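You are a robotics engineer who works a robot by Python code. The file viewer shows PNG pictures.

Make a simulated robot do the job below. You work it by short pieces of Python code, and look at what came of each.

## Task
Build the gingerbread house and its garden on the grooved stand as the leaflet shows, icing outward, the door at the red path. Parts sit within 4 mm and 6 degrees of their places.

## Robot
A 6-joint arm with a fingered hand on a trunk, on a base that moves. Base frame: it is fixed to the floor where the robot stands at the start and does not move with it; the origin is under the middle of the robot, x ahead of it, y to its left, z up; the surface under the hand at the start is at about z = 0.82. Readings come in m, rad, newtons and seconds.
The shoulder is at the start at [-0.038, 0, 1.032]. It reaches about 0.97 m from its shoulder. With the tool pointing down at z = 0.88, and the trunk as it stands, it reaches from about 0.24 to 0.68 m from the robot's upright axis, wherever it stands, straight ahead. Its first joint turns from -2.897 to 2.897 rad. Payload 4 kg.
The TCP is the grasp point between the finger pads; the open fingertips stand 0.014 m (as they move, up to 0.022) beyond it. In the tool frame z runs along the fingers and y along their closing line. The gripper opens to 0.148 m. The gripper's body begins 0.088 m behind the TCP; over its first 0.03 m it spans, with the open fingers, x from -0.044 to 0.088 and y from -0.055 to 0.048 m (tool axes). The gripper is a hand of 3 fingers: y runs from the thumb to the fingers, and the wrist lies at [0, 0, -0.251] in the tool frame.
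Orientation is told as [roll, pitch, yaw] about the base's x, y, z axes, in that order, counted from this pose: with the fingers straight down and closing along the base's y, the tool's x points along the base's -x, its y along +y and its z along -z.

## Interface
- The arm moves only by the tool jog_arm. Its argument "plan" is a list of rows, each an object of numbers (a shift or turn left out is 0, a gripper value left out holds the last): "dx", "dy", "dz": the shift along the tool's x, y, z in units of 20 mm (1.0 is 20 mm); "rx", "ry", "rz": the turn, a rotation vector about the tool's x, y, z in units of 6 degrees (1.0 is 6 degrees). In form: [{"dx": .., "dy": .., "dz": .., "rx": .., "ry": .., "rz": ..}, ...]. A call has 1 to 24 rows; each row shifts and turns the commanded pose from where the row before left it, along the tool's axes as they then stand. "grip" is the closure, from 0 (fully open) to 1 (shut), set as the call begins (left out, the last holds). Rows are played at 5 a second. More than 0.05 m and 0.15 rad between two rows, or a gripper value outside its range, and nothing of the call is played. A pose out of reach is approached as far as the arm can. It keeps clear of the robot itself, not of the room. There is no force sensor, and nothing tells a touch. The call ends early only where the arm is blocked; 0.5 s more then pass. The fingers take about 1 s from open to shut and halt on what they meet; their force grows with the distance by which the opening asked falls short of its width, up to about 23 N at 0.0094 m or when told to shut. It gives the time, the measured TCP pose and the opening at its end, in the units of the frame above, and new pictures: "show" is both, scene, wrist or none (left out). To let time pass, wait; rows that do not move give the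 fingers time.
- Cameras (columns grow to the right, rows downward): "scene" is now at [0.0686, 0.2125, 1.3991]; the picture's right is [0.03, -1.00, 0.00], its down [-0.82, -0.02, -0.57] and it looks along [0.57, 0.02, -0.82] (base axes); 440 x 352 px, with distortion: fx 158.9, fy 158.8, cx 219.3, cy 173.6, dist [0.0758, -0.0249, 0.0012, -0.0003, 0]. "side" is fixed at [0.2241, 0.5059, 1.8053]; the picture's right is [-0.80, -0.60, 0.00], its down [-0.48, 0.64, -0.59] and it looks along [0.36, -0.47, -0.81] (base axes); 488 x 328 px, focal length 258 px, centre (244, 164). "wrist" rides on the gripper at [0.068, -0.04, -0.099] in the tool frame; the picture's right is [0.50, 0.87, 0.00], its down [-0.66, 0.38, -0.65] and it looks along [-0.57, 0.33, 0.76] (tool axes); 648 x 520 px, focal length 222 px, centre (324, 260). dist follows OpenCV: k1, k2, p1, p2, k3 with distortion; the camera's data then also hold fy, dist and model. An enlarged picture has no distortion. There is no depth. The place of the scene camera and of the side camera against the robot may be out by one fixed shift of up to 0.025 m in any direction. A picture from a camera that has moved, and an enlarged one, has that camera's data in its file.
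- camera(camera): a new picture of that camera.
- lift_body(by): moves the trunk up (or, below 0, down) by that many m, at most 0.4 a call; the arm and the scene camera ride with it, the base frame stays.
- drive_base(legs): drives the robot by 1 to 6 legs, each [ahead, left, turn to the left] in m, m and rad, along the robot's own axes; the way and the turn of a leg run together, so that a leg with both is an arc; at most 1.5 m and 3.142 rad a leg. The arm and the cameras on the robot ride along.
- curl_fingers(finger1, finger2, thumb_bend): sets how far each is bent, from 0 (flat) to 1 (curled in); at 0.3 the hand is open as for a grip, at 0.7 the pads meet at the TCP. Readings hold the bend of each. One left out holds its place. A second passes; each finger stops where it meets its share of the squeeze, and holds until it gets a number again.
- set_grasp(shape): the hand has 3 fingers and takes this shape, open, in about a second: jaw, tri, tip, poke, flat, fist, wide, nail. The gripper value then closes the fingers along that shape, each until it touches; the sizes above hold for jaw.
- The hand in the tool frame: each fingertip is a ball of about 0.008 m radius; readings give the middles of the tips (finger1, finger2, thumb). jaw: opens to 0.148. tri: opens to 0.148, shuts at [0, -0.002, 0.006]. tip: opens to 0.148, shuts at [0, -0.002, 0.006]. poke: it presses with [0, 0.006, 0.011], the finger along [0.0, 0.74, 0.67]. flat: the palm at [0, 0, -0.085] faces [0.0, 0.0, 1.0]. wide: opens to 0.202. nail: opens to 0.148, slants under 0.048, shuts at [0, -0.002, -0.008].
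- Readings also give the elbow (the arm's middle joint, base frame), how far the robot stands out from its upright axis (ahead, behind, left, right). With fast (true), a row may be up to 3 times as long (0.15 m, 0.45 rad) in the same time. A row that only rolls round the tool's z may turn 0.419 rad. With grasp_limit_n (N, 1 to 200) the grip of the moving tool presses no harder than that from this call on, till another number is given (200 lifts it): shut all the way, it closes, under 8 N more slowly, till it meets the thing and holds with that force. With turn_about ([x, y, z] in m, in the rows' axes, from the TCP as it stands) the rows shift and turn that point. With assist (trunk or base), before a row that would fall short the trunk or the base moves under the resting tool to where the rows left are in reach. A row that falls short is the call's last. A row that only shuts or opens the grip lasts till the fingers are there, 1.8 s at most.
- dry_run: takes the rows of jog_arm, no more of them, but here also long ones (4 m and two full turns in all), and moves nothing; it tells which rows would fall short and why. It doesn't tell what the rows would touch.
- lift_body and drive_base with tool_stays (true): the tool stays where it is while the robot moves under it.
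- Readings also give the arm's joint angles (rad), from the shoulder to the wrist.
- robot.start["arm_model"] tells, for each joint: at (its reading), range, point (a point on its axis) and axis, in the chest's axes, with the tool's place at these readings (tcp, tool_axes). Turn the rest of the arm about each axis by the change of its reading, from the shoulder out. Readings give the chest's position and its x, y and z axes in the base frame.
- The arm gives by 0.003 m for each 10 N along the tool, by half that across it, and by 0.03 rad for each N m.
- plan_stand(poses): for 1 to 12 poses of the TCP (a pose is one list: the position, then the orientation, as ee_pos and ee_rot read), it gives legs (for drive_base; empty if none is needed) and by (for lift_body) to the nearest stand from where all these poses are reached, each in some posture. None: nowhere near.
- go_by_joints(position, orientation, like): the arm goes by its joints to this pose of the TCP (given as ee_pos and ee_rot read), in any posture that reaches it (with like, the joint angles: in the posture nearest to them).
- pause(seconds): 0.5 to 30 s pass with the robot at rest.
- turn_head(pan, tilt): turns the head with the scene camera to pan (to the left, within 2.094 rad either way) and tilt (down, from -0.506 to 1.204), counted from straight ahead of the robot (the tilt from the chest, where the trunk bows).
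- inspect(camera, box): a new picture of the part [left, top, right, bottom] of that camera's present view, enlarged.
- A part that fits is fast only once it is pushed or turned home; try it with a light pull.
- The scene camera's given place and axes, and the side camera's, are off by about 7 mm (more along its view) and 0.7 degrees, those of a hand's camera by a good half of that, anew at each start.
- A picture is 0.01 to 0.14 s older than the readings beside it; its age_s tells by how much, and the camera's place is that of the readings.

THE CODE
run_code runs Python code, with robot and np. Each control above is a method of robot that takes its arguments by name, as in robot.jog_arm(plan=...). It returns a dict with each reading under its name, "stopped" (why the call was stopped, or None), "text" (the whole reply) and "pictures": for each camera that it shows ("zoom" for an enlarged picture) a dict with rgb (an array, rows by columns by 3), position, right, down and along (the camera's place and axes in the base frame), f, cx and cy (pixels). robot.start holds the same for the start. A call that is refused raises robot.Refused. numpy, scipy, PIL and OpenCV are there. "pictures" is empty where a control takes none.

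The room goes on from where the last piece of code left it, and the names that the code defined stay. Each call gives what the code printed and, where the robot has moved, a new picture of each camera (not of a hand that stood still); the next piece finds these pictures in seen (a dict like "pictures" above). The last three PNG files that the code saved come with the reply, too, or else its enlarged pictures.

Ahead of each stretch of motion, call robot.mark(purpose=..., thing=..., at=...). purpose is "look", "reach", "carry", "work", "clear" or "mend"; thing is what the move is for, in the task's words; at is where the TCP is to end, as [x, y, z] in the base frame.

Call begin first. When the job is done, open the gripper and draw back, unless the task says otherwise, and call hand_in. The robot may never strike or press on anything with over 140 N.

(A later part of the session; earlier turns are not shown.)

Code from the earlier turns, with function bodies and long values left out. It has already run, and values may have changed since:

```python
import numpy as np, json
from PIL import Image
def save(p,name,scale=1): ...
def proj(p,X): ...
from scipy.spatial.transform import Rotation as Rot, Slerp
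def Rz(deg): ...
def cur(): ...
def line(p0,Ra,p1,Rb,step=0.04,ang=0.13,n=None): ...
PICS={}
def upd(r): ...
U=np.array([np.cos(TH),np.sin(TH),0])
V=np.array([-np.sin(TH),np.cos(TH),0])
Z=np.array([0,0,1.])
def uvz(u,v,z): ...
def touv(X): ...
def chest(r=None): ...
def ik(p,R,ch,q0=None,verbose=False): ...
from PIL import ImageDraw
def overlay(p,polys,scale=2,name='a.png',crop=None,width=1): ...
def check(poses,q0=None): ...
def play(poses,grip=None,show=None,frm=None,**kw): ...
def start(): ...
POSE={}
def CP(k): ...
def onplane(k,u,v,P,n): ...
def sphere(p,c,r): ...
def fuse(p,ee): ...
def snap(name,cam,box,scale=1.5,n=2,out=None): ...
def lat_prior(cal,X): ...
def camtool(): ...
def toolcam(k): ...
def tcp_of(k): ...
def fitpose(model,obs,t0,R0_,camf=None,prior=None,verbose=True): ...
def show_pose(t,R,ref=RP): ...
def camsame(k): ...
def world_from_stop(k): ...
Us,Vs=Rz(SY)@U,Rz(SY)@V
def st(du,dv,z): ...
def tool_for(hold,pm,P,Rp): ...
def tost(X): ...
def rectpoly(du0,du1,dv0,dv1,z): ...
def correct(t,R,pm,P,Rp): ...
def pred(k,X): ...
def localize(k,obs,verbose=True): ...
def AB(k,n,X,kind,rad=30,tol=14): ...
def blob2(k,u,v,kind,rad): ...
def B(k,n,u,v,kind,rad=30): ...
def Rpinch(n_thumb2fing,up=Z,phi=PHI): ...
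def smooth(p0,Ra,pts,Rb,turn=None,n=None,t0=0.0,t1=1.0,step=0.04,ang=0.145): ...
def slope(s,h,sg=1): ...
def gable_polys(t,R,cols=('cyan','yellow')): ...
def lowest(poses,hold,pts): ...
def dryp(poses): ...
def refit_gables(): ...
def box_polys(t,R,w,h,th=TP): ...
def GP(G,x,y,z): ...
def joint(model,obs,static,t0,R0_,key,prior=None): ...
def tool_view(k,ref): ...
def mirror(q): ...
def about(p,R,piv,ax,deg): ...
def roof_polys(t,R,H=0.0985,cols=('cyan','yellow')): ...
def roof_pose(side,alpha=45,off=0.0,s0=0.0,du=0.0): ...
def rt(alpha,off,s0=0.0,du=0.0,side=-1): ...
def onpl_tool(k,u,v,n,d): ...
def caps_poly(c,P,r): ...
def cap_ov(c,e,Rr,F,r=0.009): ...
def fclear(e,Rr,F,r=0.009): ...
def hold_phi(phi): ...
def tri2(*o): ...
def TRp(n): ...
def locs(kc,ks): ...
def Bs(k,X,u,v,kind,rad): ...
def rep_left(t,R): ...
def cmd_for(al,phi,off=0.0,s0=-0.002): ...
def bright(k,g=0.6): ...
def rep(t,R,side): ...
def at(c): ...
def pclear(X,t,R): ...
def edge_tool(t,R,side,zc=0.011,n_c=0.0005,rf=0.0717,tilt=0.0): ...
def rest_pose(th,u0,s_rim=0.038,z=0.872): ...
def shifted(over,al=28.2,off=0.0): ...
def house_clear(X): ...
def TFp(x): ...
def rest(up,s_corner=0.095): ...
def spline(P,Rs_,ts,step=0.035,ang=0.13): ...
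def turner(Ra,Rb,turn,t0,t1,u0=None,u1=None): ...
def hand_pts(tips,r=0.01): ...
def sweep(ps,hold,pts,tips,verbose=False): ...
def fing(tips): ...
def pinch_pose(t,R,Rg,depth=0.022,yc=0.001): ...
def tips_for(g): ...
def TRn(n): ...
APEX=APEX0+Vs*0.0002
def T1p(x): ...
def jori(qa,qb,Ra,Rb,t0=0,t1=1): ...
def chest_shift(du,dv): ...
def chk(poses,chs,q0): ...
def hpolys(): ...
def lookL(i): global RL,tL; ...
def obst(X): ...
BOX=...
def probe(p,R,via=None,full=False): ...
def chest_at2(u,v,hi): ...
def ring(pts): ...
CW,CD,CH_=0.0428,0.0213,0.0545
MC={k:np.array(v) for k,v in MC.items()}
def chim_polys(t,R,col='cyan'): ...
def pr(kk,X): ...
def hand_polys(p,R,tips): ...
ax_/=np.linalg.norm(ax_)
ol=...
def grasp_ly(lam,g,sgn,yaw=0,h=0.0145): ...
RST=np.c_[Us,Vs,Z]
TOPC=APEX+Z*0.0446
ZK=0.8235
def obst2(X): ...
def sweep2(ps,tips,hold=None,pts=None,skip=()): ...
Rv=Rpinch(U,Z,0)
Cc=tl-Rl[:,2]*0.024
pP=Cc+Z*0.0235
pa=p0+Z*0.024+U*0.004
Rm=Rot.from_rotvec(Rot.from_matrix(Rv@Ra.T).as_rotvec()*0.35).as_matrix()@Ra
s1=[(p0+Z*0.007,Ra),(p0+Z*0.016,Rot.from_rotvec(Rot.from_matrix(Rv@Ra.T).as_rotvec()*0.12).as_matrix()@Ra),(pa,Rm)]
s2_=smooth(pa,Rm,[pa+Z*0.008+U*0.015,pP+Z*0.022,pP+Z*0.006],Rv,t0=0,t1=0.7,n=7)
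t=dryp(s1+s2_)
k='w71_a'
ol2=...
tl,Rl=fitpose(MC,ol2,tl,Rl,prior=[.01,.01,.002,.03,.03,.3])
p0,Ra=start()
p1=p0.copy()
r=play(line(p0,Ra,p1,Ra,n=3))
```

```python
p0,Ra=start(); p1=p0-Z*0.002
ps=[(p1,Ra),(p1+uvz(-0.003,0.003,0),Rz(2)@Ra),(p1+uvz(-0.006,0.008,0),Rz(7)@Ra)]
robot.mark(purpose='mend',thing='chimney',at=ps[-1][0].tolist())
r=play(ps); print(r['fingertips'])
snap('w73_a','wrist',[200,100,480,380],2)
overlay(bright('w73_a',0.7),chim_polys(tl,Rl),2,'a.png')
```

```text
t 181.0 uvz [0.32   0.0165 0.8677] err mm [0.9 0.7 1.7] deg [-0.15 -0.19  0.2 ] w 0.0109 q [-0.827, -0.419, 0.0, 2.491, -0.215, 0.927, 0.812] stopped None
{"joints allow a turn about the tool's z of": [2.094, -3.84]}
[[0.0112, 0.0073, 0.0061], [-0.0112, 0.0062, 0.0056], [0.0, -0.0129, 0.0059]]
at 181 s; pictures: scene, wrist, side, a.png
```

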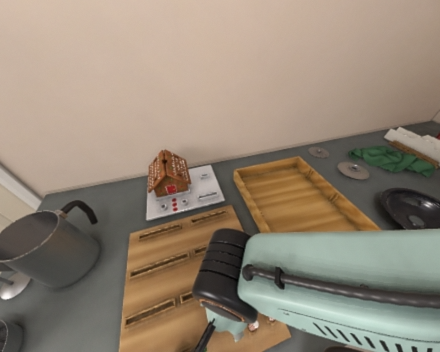

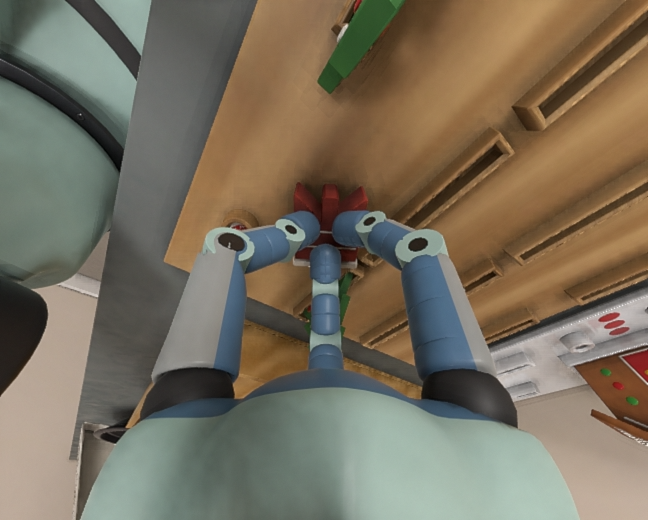

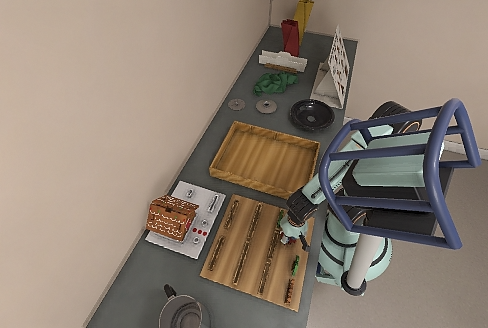

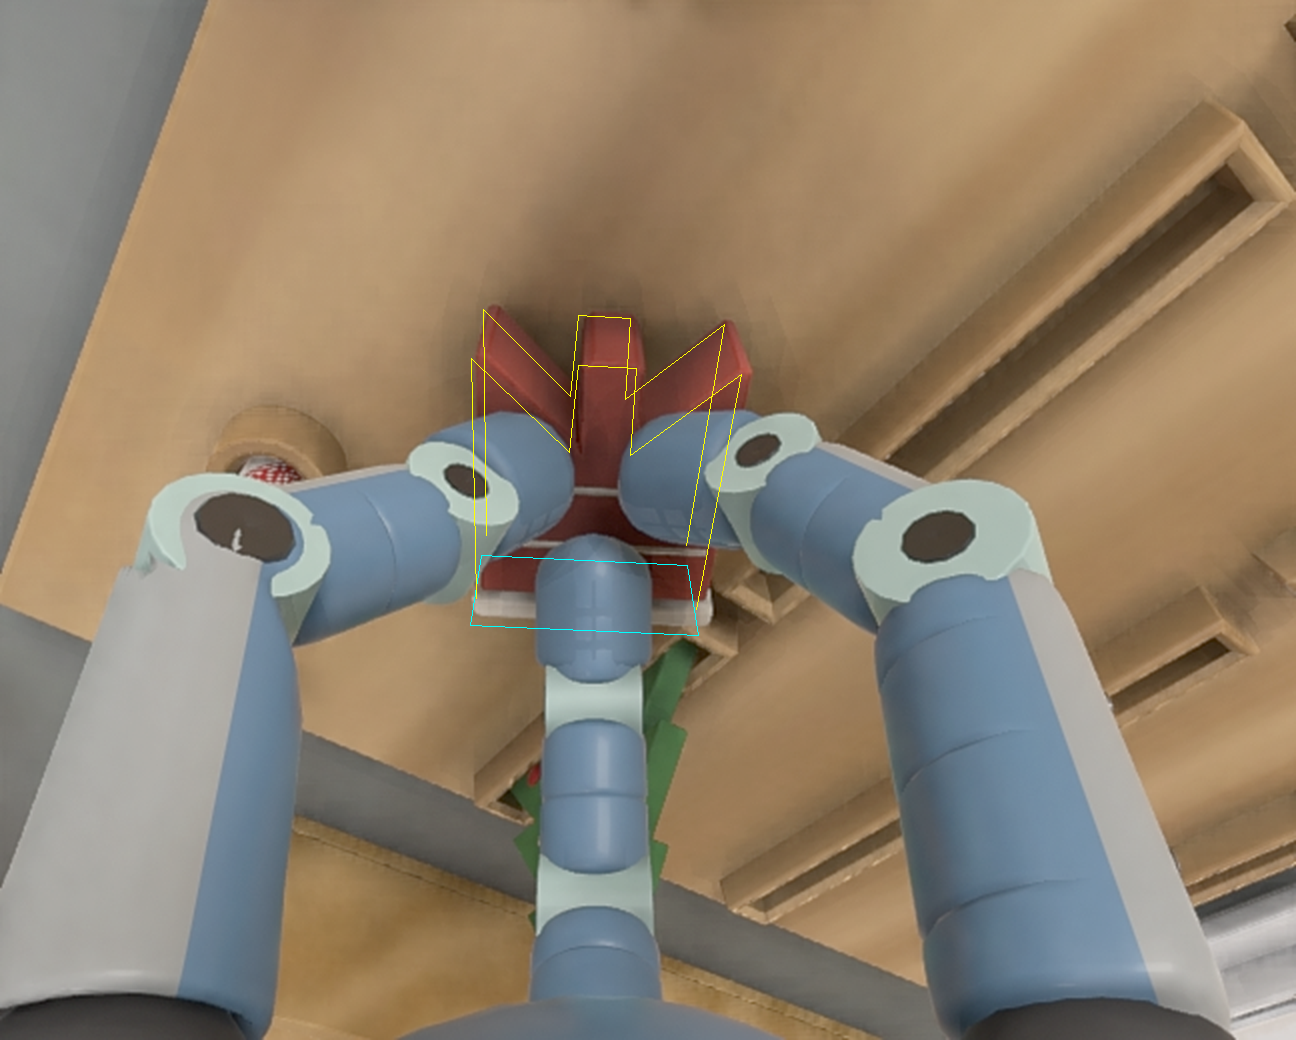

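```python
def feats(k,a):
    n=[(-CD/2,-CW/2,-CH_+0.001),(-CD/2,CW/2,-CH_+0.001),(CD/2,-CW/2,-CH_+0.001),(CD/2,CW/2,-CH_+0.001)]
    return [(k,x,*y) for x,y in zip(n,a)]
from scipy.ndimage import map_coordinates
def planeview(k,z,u0,u1,v0,v1,res=0.0002):
    uu,vv=np.meshgrid(np.arange(u1,u0,-res),np.arange(v1,v0,-res),indexing='ij'); X=uu[...,None]*U+vv[...,None]*V+Z*z
    P=proj(CP(k),X.reshape(-1,3)); im=PICS[k]['rgb']
    return np.stack([map_coordinates(im[...,c].astype(float),[P[:,1],P[:,0]],order=1).reshape(uu.shape) for c in range(3)],-1).astype(np.uint8)
import cv2
def relpose(ka,kb,z=ZK+0.005):
    """camera motion a->b from rack texture: returns true minus assumed shift of b"""
    A=cv2.cvtColor(PICS[ka]['rgb'],cv2.COLOR_RGB2GRAY); Bm=cv2.cvtColor(PICS[kb]['rgb'],cv2.COLOR_RGB2GRAY)
    return A,Bm
# hand-picked static points (rim corners, rack corner, socket) in the three pictures
pts={'w71_a':[(54,603),(794,862),(286,383)],'w72_a':[(38,623),(792,878),(275,400)]}
for k in ('w71_a','w72_a','w73_a'):
    p_,R_=tcp_of(k); print(k,touv(p_),touv(POSE[k]['ee'][0]),touv(POSE[k]['cmd'][0]))
ims=[planeview(k,ZK+0.0105,0.25,0.40,-0.06,0.12) for k in ('w71_a','w72_a','w73_a')]
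for i,f in enumerate('abc'):
    im=Image.fromarray((255*(ims[i]/255.)**0.7).astype(np.uint8)); d=ImageDraw.Draw(im)
    for u in np.arange(0.26,0.40,0.01): d.line([(0,(0.40-u)/0.0002),(900,(0.40-u)/0.0002)],fill='cyan' if abs(u*100%5)<1e-6 or abs(u*100%5-5)<1e-6 else None,width=1) if abs(round(u*100)%5)==0 else None
    for v in (-0.05,0,0.05,0.1): d.line([((0.12-v)/0.0002,0),((0.12-v)/0.0002,750)],fill='cyan')
    im.save(f+'.png')
```

```text
w71_a [0.3248 0.0069 0.8756] [0.325  0.0072 0.8755] [0.3251 0.0079 0.8755]
w72_a [0.325  0.008  0.8687] [0.325  0.0083 0.8689] [0.3251 0.0079 0.868 ]
w73_a [0.3198 0.0163 0.8674] [0.32   0.0165 0.8677] [0.3191 0.0159 0.866 ]
at 181 s; pictures: a.png, b.png, c.png
```

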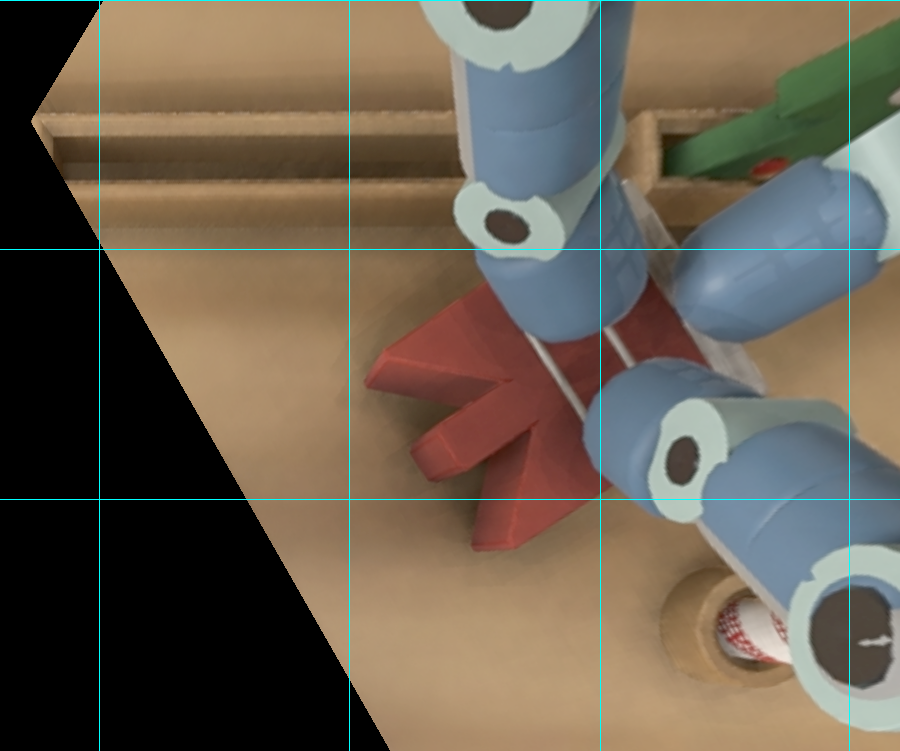

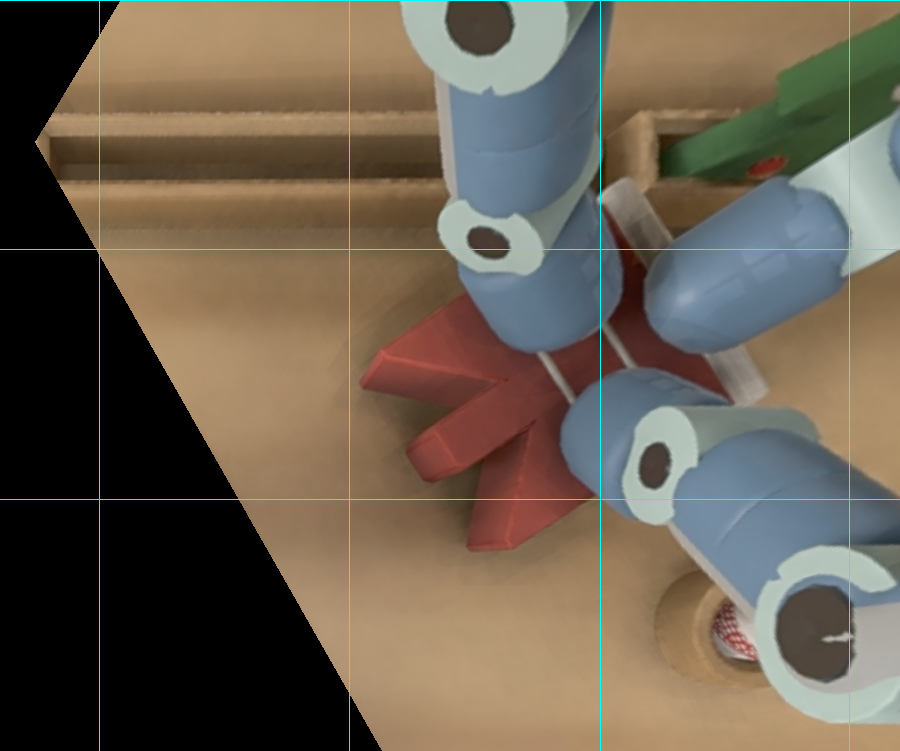

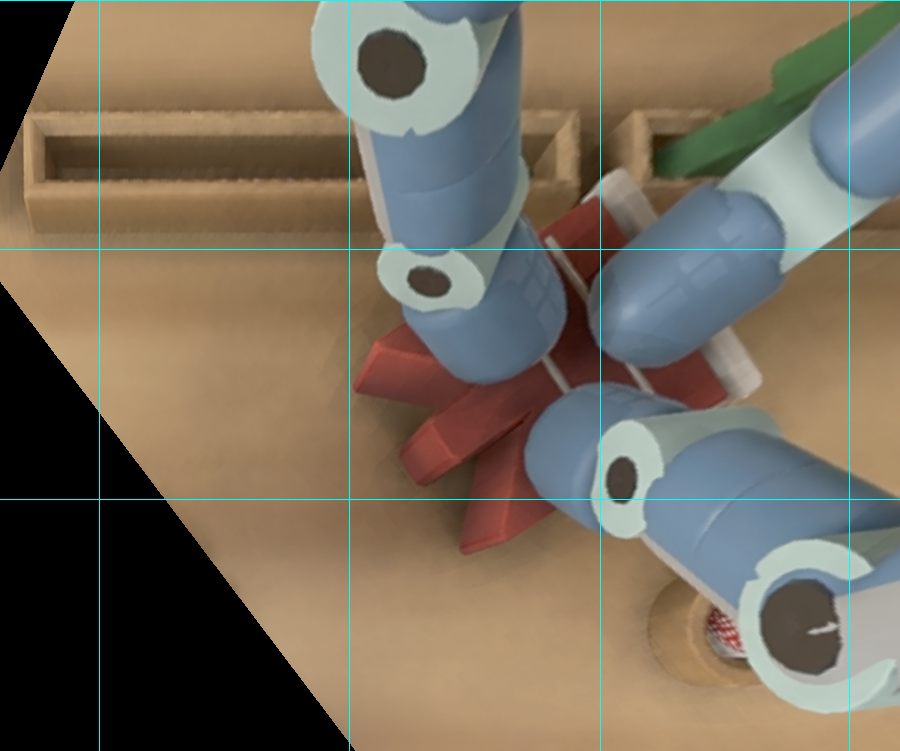

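```python
p0,Ra=start(); p1=p0-Z*0.002
ps=[(p1,Ra),(p1+uvz(-0.0015,0.003,0),Rz(2)@Ra),(p1+uvz(-0.004,0.007,0),Rz(6)@Ra)]
robot.mark(purpose='mend',thing='chimney',at=ps[-1][0].tolist())
r=play(ps); print(r['fingertips'])
snap('w74_a','wrist',[200,100,480,380],2)
overlay(bright('w74_a',0.7),chim_polys(tl,Rl),2,'a.png')
```

```text
t 182.1 uvz [0.3157 0.0229 0.8667] err mm [ 0.6 -0.   2.7] deg [-0.55 -0.42 -0.18] w 0.0115 q [-0.869, -0.407, 0.0, 2.489, -0.229, 0.929, 0.766] stopped None
{"joints allow a turn about the tool's z of": [2.269, -3.665]}
[[0.0112, 0.0073, 0.0061], [-0.012, 0.0064, 0.0057], [0.0, -0.0129, 0.0059]]
at 182 s; pictures: scene, wrist, side, a.png
```

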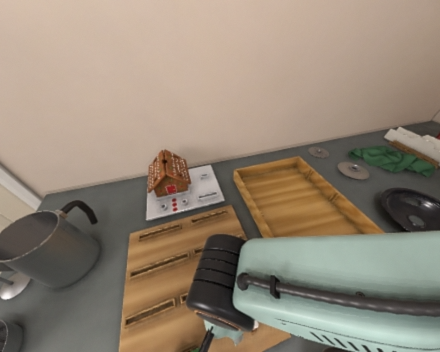

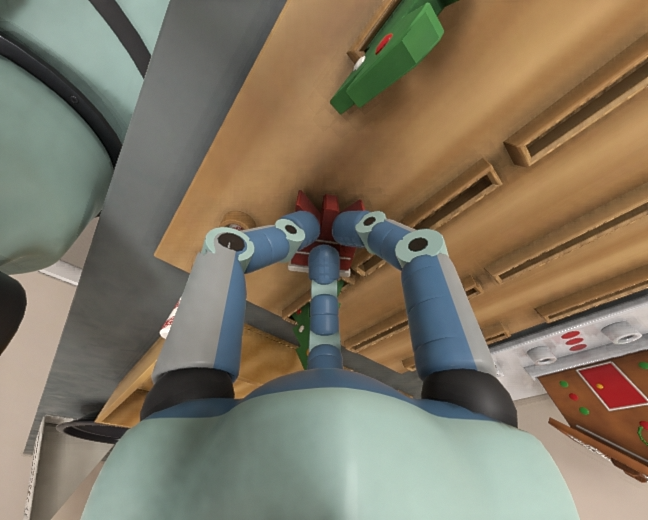

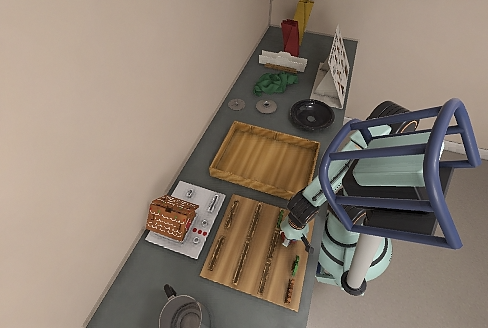

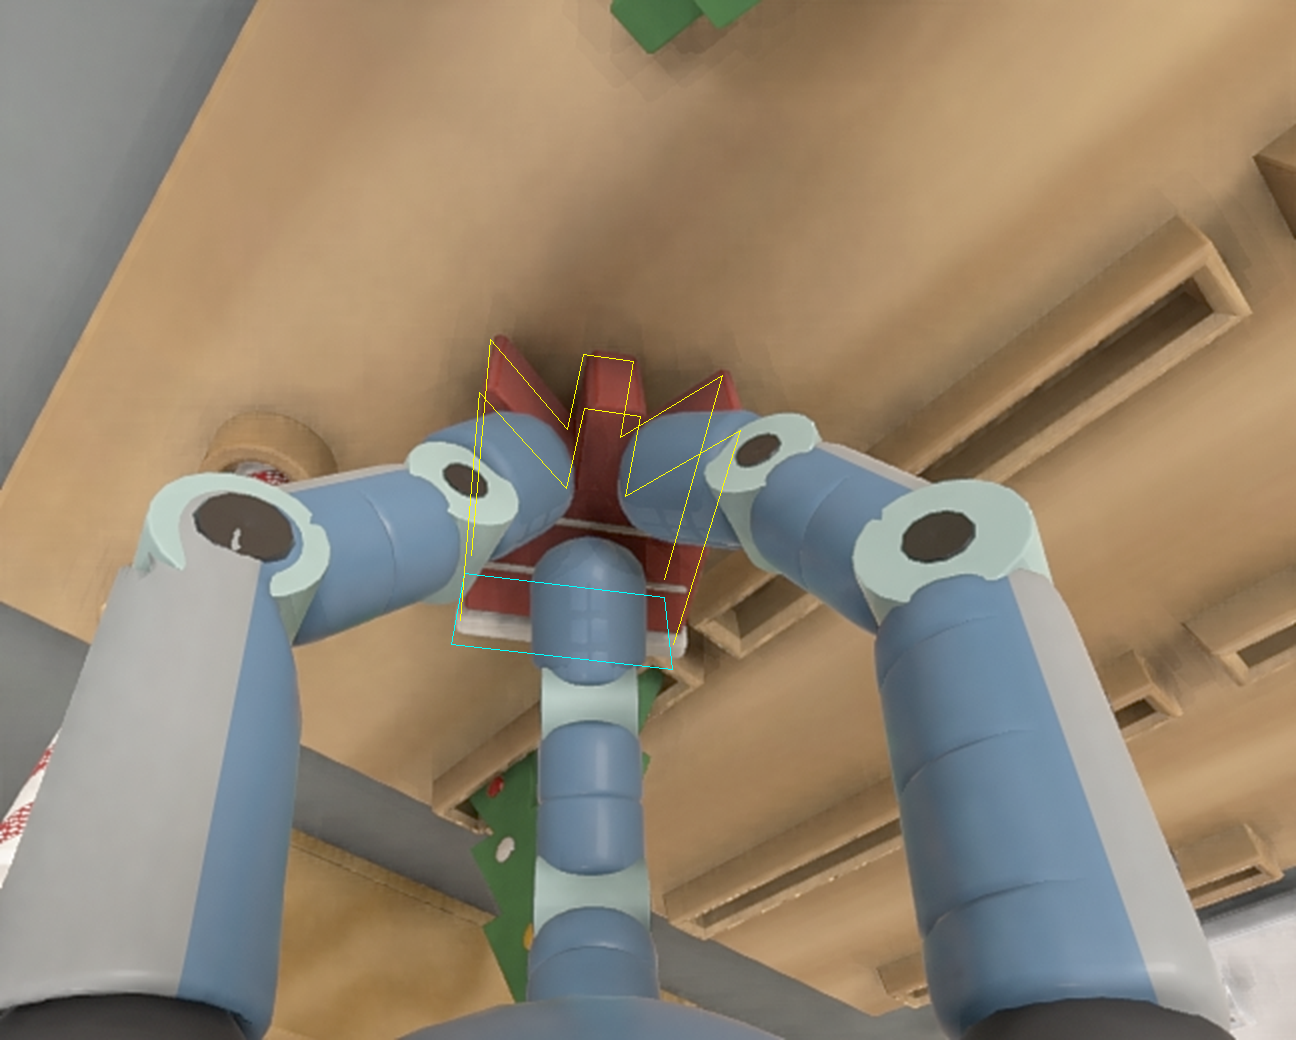

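```python
for n,a,b in [('yellow',(739,753),(654,922)),('whiteL',(771,677),(712,786)),('whiteR',(732,699),(643,808)),('redL',(793,619),(749,679))]:
    X,e=tri2(('w69_a',*a),('w70_b',*b)); X2,e2=tri2(('c34_a',701,194),('w70_b',*b)); print(n,touv(X),e,touv(X2) if n=='yellow' else '')
k='w70_b'; uf=0.3652
for n,a in [('tipR',(634,1018)),('tipL',(655,1027)),('L3out',(724,866)),('L3in',(705,866)),('L2out',(768,735)),('L2in',(748,738)),('R3out',(615,886)),('R3in',(633,884)),('R2out',(617,791)),('R2in',(636,787)),('slotTL',(699,760)),('slotTR',(675,765)),('yellow',(654,922)),('whiteL',(712,786)),('whiteR',(643,808)),('redL',(749,679))]:
    print(n,touv(onplane(k,*a,uvz(uf,0,0),U)))
```

```text
yellow [ 0.3679 -0.0567  0.8825] [0. 0.] [ 0.3654 -0.051   0.8838]
whiteL [ 0.3668 -0.0422  0.8568] [0.0002 0.0002] 
whiteR [ 0.3677 -0.0693  0.8562] [0. 0.] 
redL [ 0.3667 -0.0344  0.8348] [0. 0.] 
tipR [ 0.3652 -0.0532  0.9015]
tipL [ 0.3652 -0.0455  0.9032]
L3out [ 0.3652 -0.0313  0.8753]
L3in [ 0.3652 -0.0375  0.8745]
L2out [ 0.3652 -0.0232  0.8509]
L2in [ 0.3652 -0.0295  0.85  ]
R3out [ 0.3652 -0.0705  0.8745]
R3in [ 0.3652 -0.0631  0.875 ]
R2out [ 0.3652 -0.0785  0.8513]
R2in [ 0.3652 -0.0699  0.8521]
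slotTL [ 0.3652 -0.0458  0.851 ]
slotTR [ 0.3652 -0.0549  0.8501]
yellow [ 0.3652 -0.0522  0.8838]
whiteL [ 0.3652 -0.0395  0.858 ]
whiteR [ 0.3652 -0.065   0.858 ]
redL [ 0.3652 -0.0321  0.8361]
at 182 s; pictures: none, as the robot has not moved
```

```python
def tree2_pts():
    o=[]
    for z in np.arange(0.825,0.9045,0.002):
        hw=np.interp(z,[0.825,0.8505,0.851,0.8745,0.875,0.904],[0.035,0.021,0.028,0.013,0.020,0.003])
        o+=[uvz(u,-0.0515+s*hw,z) for s in np.linspace(-1,1,15) for u in(0.3652,0.3727)]
    return np.array(o)
CLOUD={'tree2':tree2_pts(),'rim3':np.array([uvz(0.361,v,z) for v in np.arange(-0.09,0.2,0.002) for z in(0.828,0.834)]),
       'caneL':np.array([uvz(0.275+0.0056*np.cos(a),-0.0296+0.0056*np.sin(a),z) for a in np.arange(0,6.28,0.5) for z in np.arange(0.83,0.894,0.003)]+[uvz(0.275+0.011*np.cos(a),-0.0296+0.011*np.sin(a),0.834) for a in np.arange(0,6.28,0.3)]),
       'tree1':np.array([uvz(u,v,z) for u in(0.270,0.279) for v in np.arange(0.078,0.15,0.003) for z in np.arange(0.83,0.882,0.003)]+[uvz(u,v,0.834) for u in(0.266,0.284) for v in np.arange(0.092,0.135,0.003)])}
def segd(X,a,b):
    t=np.clip((X-a)@(b-a)/((b-a)@(b-a)),0,1); return np.linalg.norm(X-a-t[:,None]*(b-a),axis=1).min()
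def tips_r(r1,r2,rt_): return [[.866*r1,.5*r1,.006],[-.866*r2,.5*r2,.006],[0,-rt_,.006]]
def fclear(p,R,tips,clouds=None):
    out={}
    for n,X in (clouds or CLOUD).items():
        L=(X-p)@R; v=[]
        for f in fing(tips):
            c=f[0]+np.array([0,0,0.006]); ch_=[c]+f
            v.append(min(segd(L,ch_[i],ch_[i+1])-rr for i,rr in enumerate((0.0105,0.011,0.013,0.013))))
        out[n]=[round(x*1000,1) for x in v]
    return {k:v for k,v in out.items() if min(v)<25}
def chim_cloud(t,R): return np.array([t+R@np.array([x,y,z]) for x in np.linspace(-CD/2,CD/2,5) for z in np.arange(-CH_,0.0001,0.00218) for y in np.linspace(-1,1,21)*(CW/2+(0.0015 if z>-0.006 else 0))])
a_=Rl[:,2]*np.array([1,1,0]); a_/=np.linalg.norm(a_); w_=np.cross(Z,a_); th_a=np.degrees(np.arctan2(a_@V,a_@U)); print(th_a)
for dy in (0,-5,-10):
  for r in (0.06,0.07):
    R=Rz(th_a+60+dy)@Rv; f2=R@np.array([-.866,.5,0]); sp=tl+a_*0.0155; p=sp-f2*(r+0.0025); p[2]=0.8495
    print(dy,r,touv(p).round(3),fclear(p,R,tips_r(r,r,r),dict(CLOUD,chim=chim_cloud(tl,Rl))))
```

```text
-56.6770118876171
0 0.06 [0.312 0.028 0.85 ] {'tree2': [94.2, 3.7, 108.4], 'rim3': [11.0, 4.8, 101.0], 'chim': [29.3, 4.7, 29.3]}
0 0.07 [0.306 0.037 0.85 ] {'tree2': [111.2, 5.7, 117.3], 'rim3': [12.0, 4.8, 116.4], 'chim': [45.5, 4.7, 44.7]}
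-5 0.06 [0.316 0.031 0.85 ] {'tree2': [92.5, 4.1, 108.6], 'rim3': [1.8, 4.8, 96.5], 'chim': [33.7, 4.7, 26.0]}
-5 0.07 [0.312 0.04  0.85 ] {'tree2': [109.4, 5.8, 117.3], 'rim3': [1.3, 4.8, 111.1], 'chim': [49.1, 4.7, 42.1]}
-10 0.06 [0.321 0.034 0.85 ] {'tree2': [90.7, 4.4, 108.5], 'rim3': [-6.3, 4.8, 91.2], 'chim': [38.8, 4.7, 24.2]}
-10 0.07 [0.317 0.043 0.85 ] {'tree2': [107.7, 5.9, 117.1], 'rim3': [-6.9, 4.8, 105.0], 'tree1': [64.0, 90.1, 21.8], 'chim': [53.6, 4.7, 40.6]}
at 182 s; pictures: none, as the robot has not moved
```

```python
rO=0.066; Rk=Rz(th_a+60)@Rv; f2=Rk@np.array([-.866,.5,0]); pK=tl+a_*0.0150-f2*(rO+0.0025); pK[2]=0.8495
p0,Ra=start(); pU=pK+Z*0.0235
print([fclear(pK+Z*h,Rk,tips_r(rO,rO,rO)) for h in (0,0.012,0.0235)])
robot.mark(purpose='mend',thing='chimney',at=pU.tolist())
r=play([(p0+Z*0.007,Ra),((p0+pU)/2+Z*0.005,Rot.from_rotvec(Rot.from_matrix(Rk@Ra.T).as_rotvec()*.5).as_matrix()@Ra),(pU,Rk)])
r=play([(pU,Rk)],grip=(0.082-rO)/0.074); print(r['fingertips'])
snap('w75_a','wrist',[200,130,480,410],2)
overlay(bright('w75_a',0.7),chim_polys(tl,Rl)+hand_polys(*tcp_of('w75_a'),tips_r(rO,rO,rO))+[([tcp_of('w75_a')[0]+Rk@np.array([-.866,.5,0])*(rO+0.0025)-Z*h for h in(0.012,0.0455)],'white')],2,'a.png')
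snap('s75_a','side',[265,205,315,265],2.5); save(bright('s75_a',0.7),'b.png',2.5)
```

```text
[{'tree2': [104.8, 5.2, 114.2], 'rim3': [11.9, 5.1, 110.6]}, {'tree2': [106.7, 6.5, 118.3], 'rim3': [16.5, 11.2, 111.7]}, {'tree2': [109.7, 6.8, 122.6], 'rim3': [24.4, 20.5, 113.7]}]
t 183.1 uvz [0.3096 0.0338 0.8734] err mm [ 1.4 -0.1  0.4] deg [-0.29  0.1  -0.25] w 0.0101 q [-0.925, -0.401, 0.0, 2.47, -0.223, 0.953, 0.984] stopped None
{"joints allow a turn about the tool's z of": [1.92, -3.84]}
t 184.4 uvz [0.3096 0.0335 0.8734] err mm [ 1.4 -0.4  0.4] deg [-0.24  0.1  -0.14] w 0.1144 q [-0.923, -0.401, 0.0, 2.471, -0.222, 0.951, 0.979] stopped None
{"joints allow a turn about the tool's z of": [1.92, -3.84]}
[[0.0569, 0.0331, 0.0069], [-0.0573, 0.0321, 0.0064], [0.0001, -0.0655, 0.0057]]
at 184 s; pictures: scene, wrist, side, a.png, b.png
```

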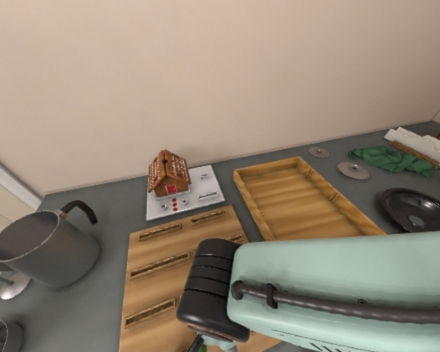

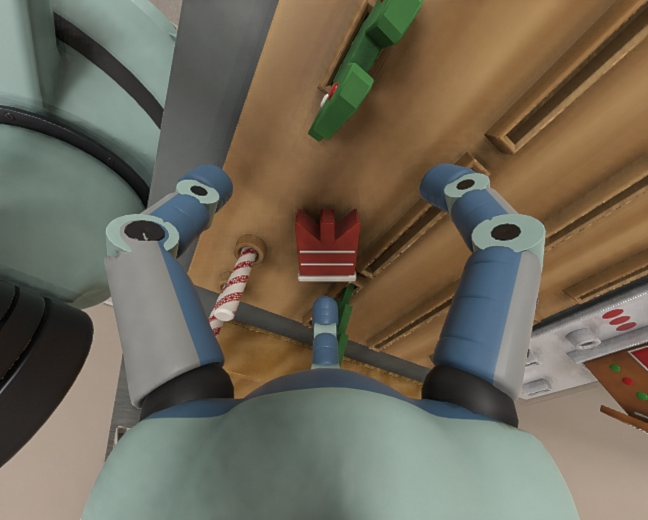

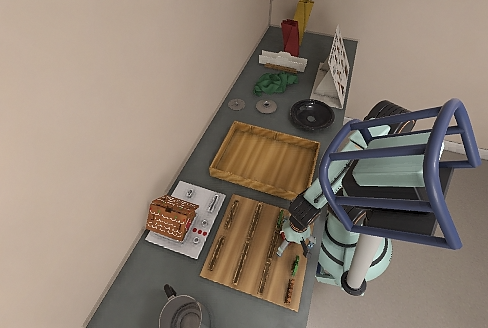

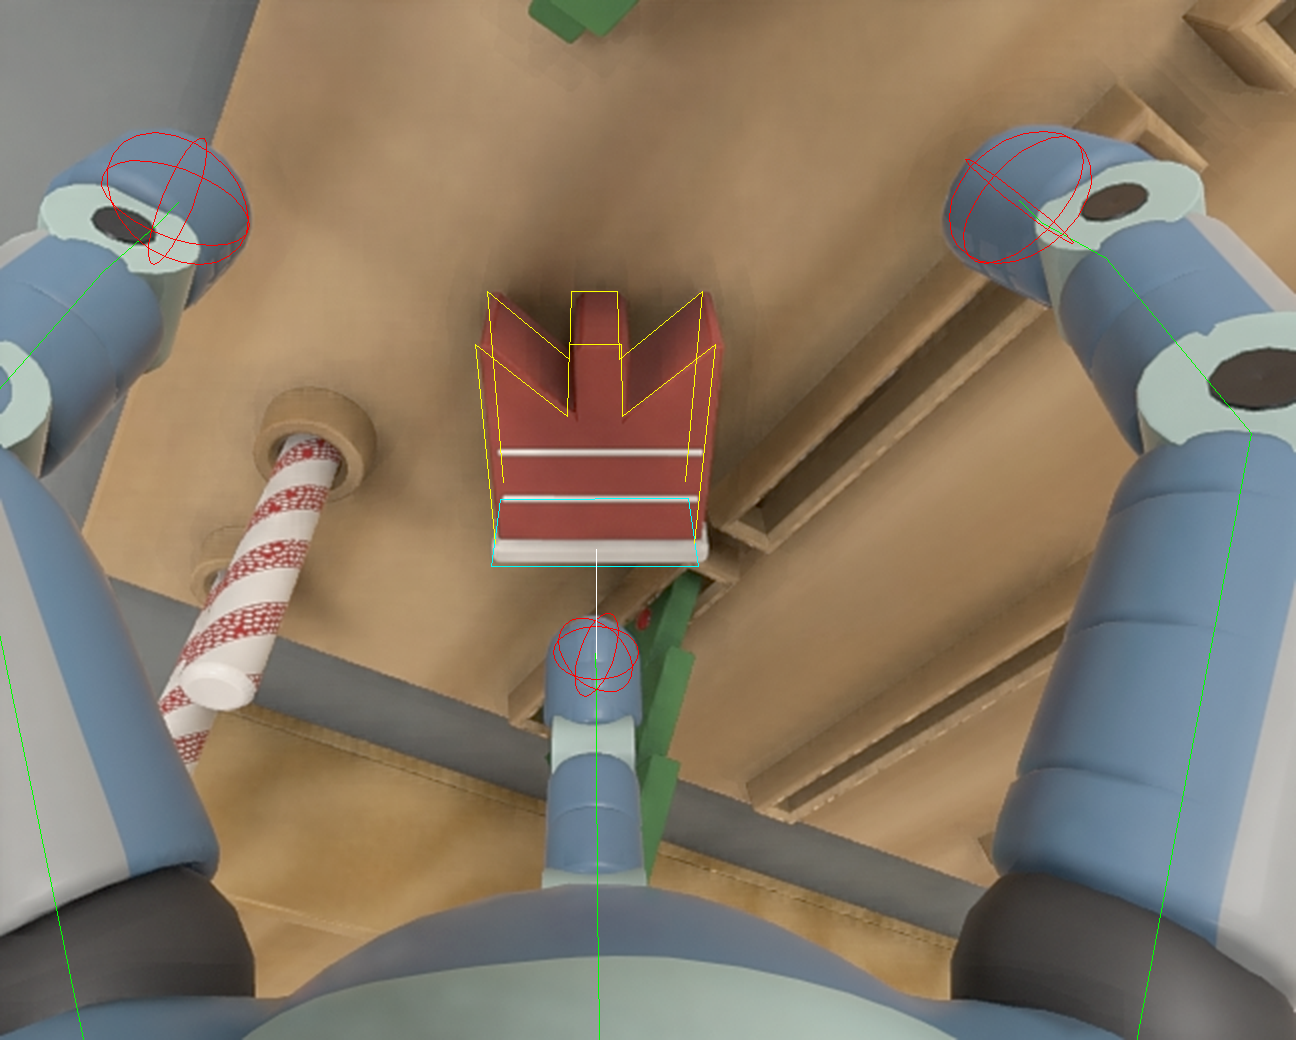

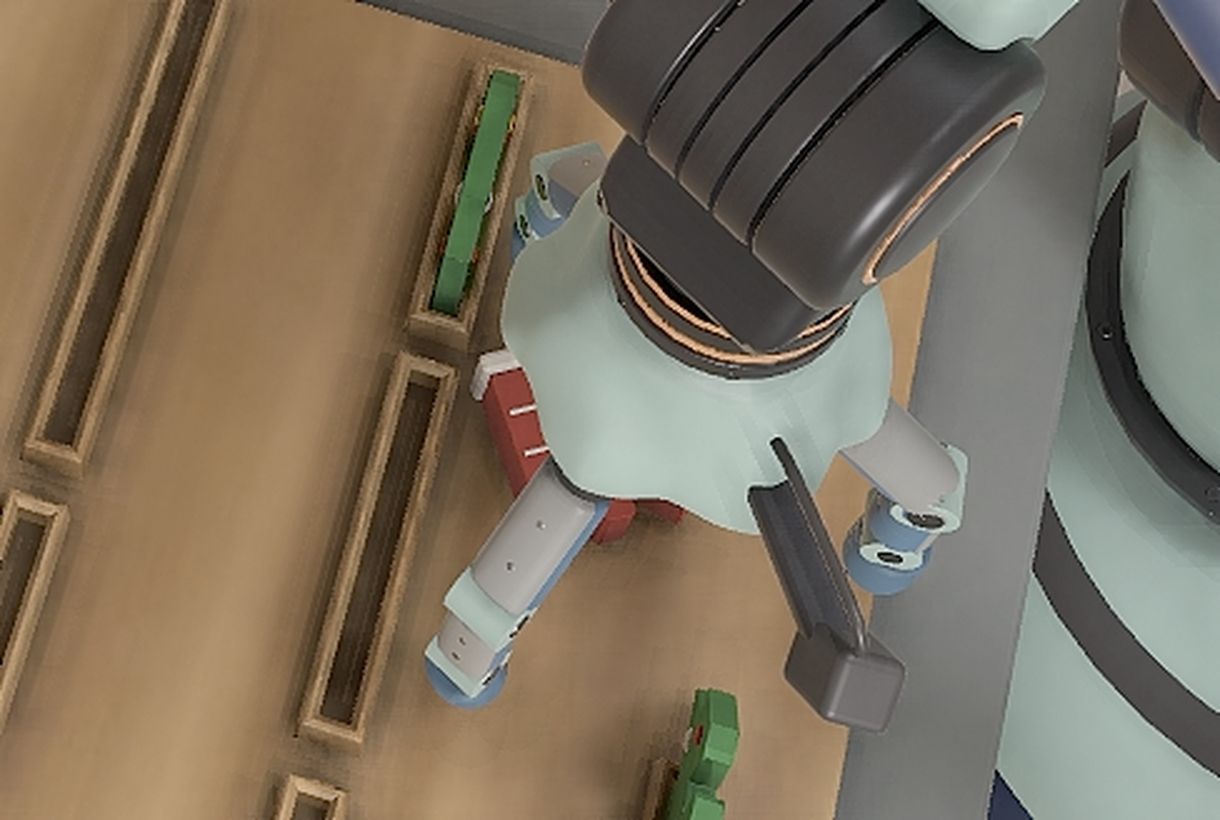

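```python
p0,Ra=start(); pK2=pK+w_*0.0008
robot.mark(purpose='mend',thing='chimney',at=pK2.tolist())
r=play(line(p0,Ra,pK2,Rk,n=5)); print(r['fingertips'])
snap('w76_a','wrist',[200,130,480,410],2)
overlay(bright('w76_a',0.7),chim_polys(tl,Rl),2,'a.png')
snap('s76_a','side',[265,205,315,265],2.5); save(bright('s76_a',0.7),'b.png',2.5)
```

```text
t 185.8 uvz [0.3103 0.0353 0.8484] err mm [ 1.4  1.  -1.1] deg [-0.3   0.21 -0.14] w 0.1144 q [-0.906, -0.354, 0.0, 2.51, -0.236, 0.864, 0.986] stopped None
{"joints allow a turn about the tool's z of": [1.92, -4.014]}
[[0.0569, 0.0331, 0.0069], [-0.0573, 0.0321, 0.0064], [0.0001, -0.0655, 0.0057]]
at 186 s; pictures: scene, wrist, side, a.png, b.png
```

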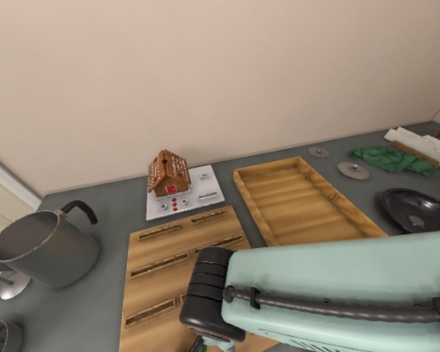

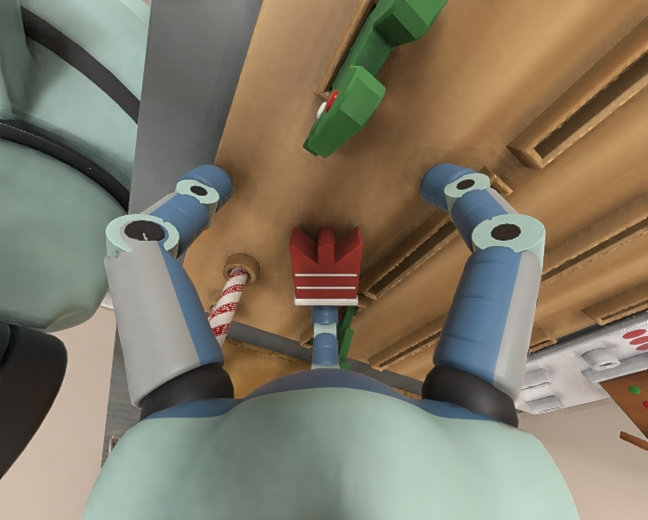

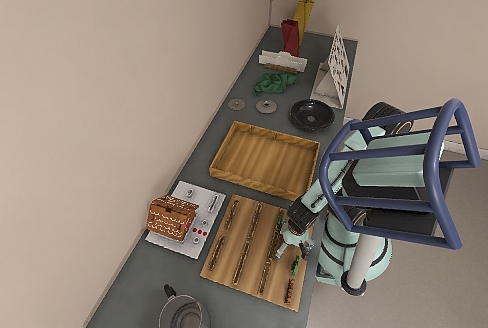

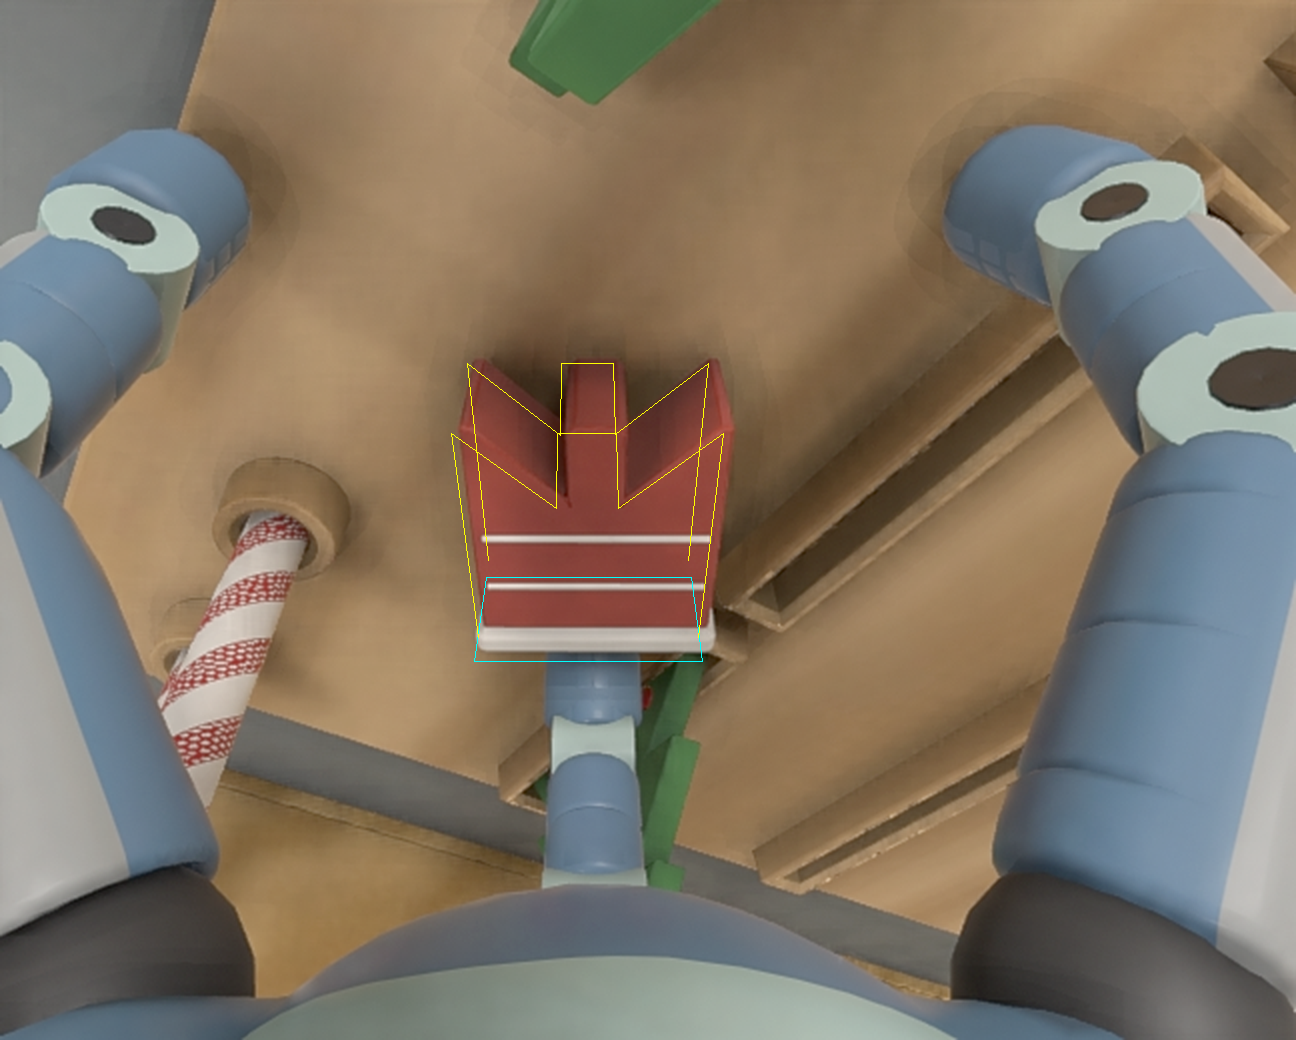

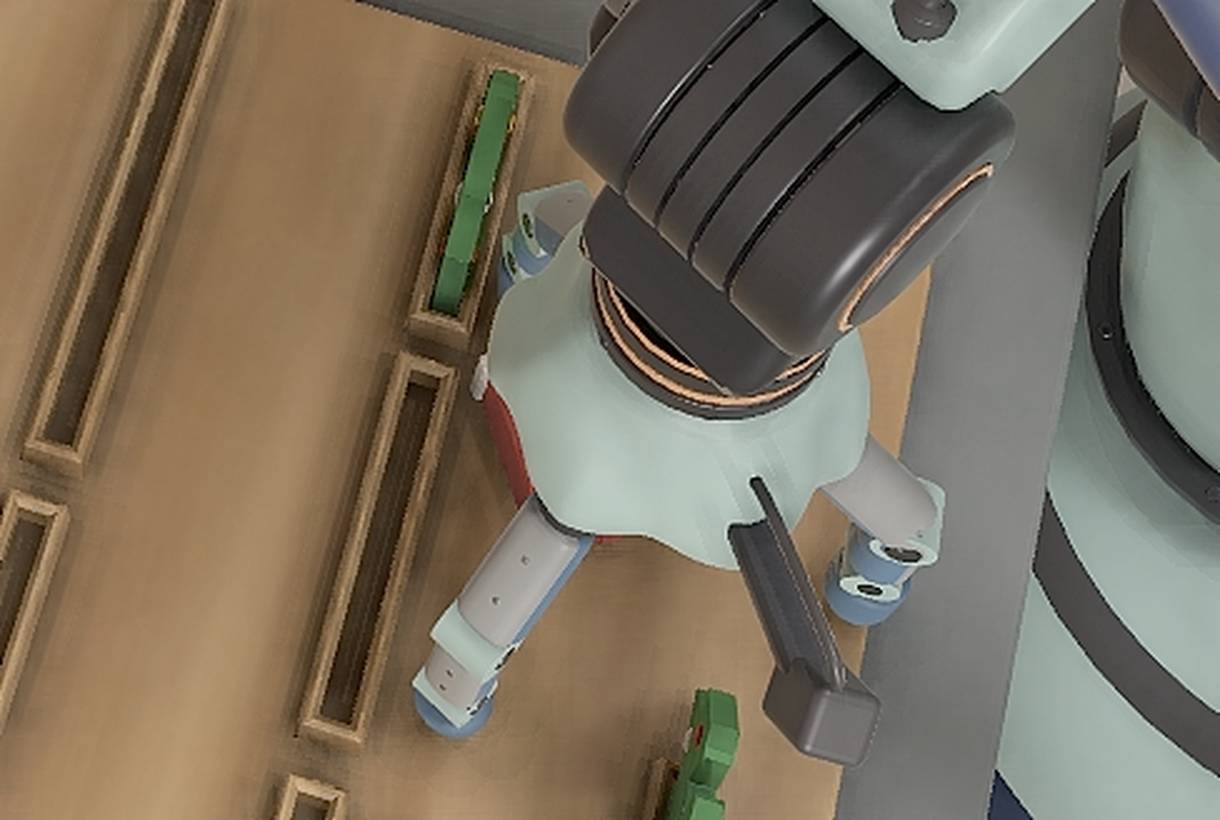

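```python
robot.mark(purpose='mend',thing='chimney',at=cur()[0].tolist())
r=upd(robot.curl_fingers(finger2=0.605)); print(r['fingertips'],r['bend'],r['stopped'])
snap('w77_a','wrist',[200,100,480,380],2)
save(bright('w77_a',0.7),'a.png',2)
```

```text
[[0.0569, 0.0331, 0.0069], [-0.0304, 0.0187, 0.0066], [0.0001, -0.0655, 0.0057]] [0.39, 0.55, 0.41] None
at 187 s; pictures: scene, wrist, side, a.png
```

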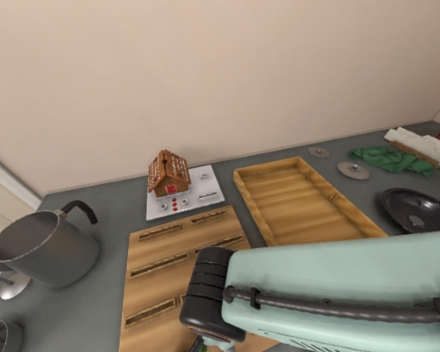

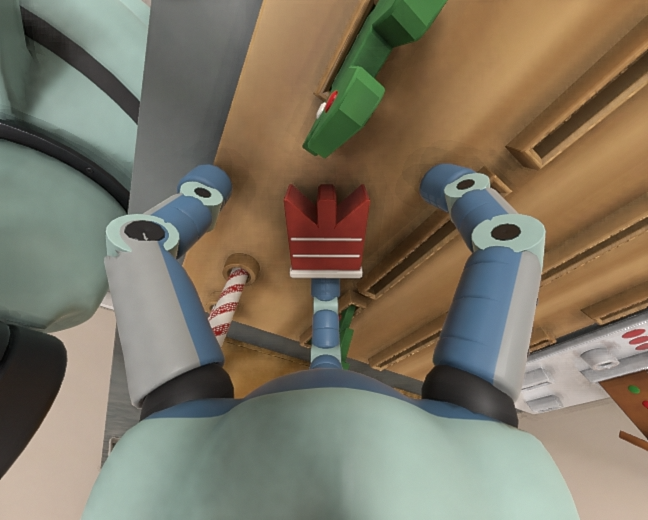

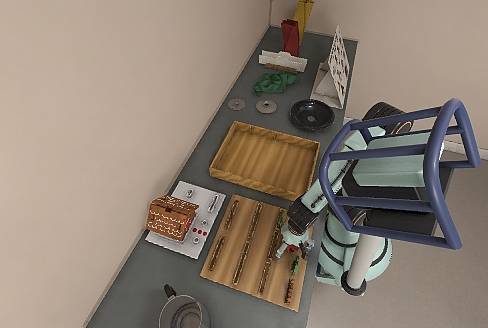

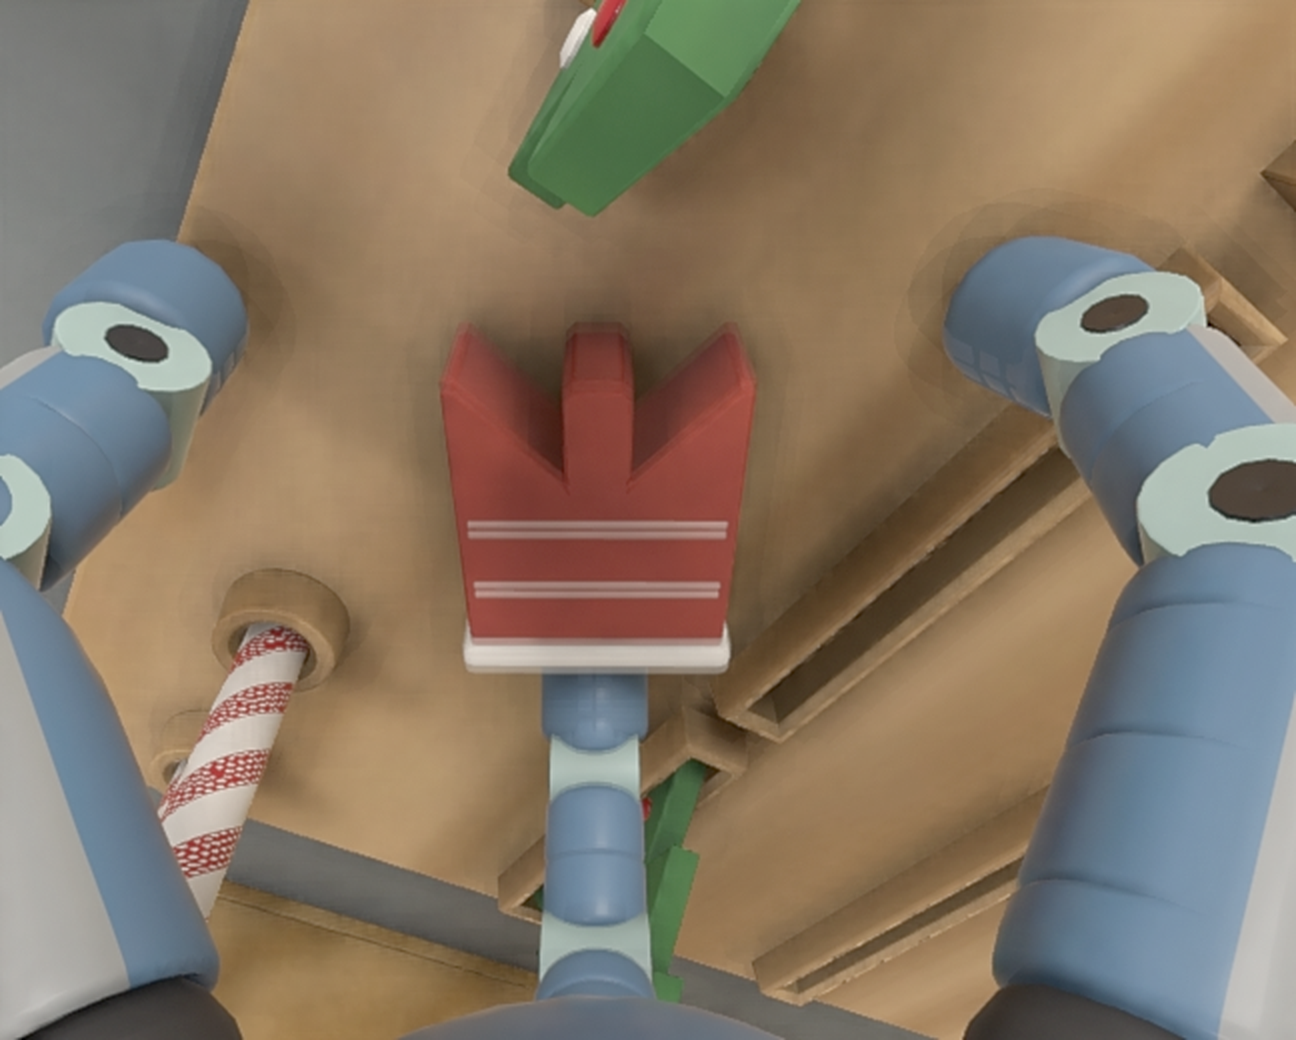

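```python
snap('w77_b','wrist',[200,100,480,380],2)
save(bright('w77_b',0.7),'a.png',2)
r=robot.camera(camera='wrist'); print({k:r[k] for k in r if k in('t','fingertips','bend')})
```

```text
{}
at 187 s; pictures: a.png
```

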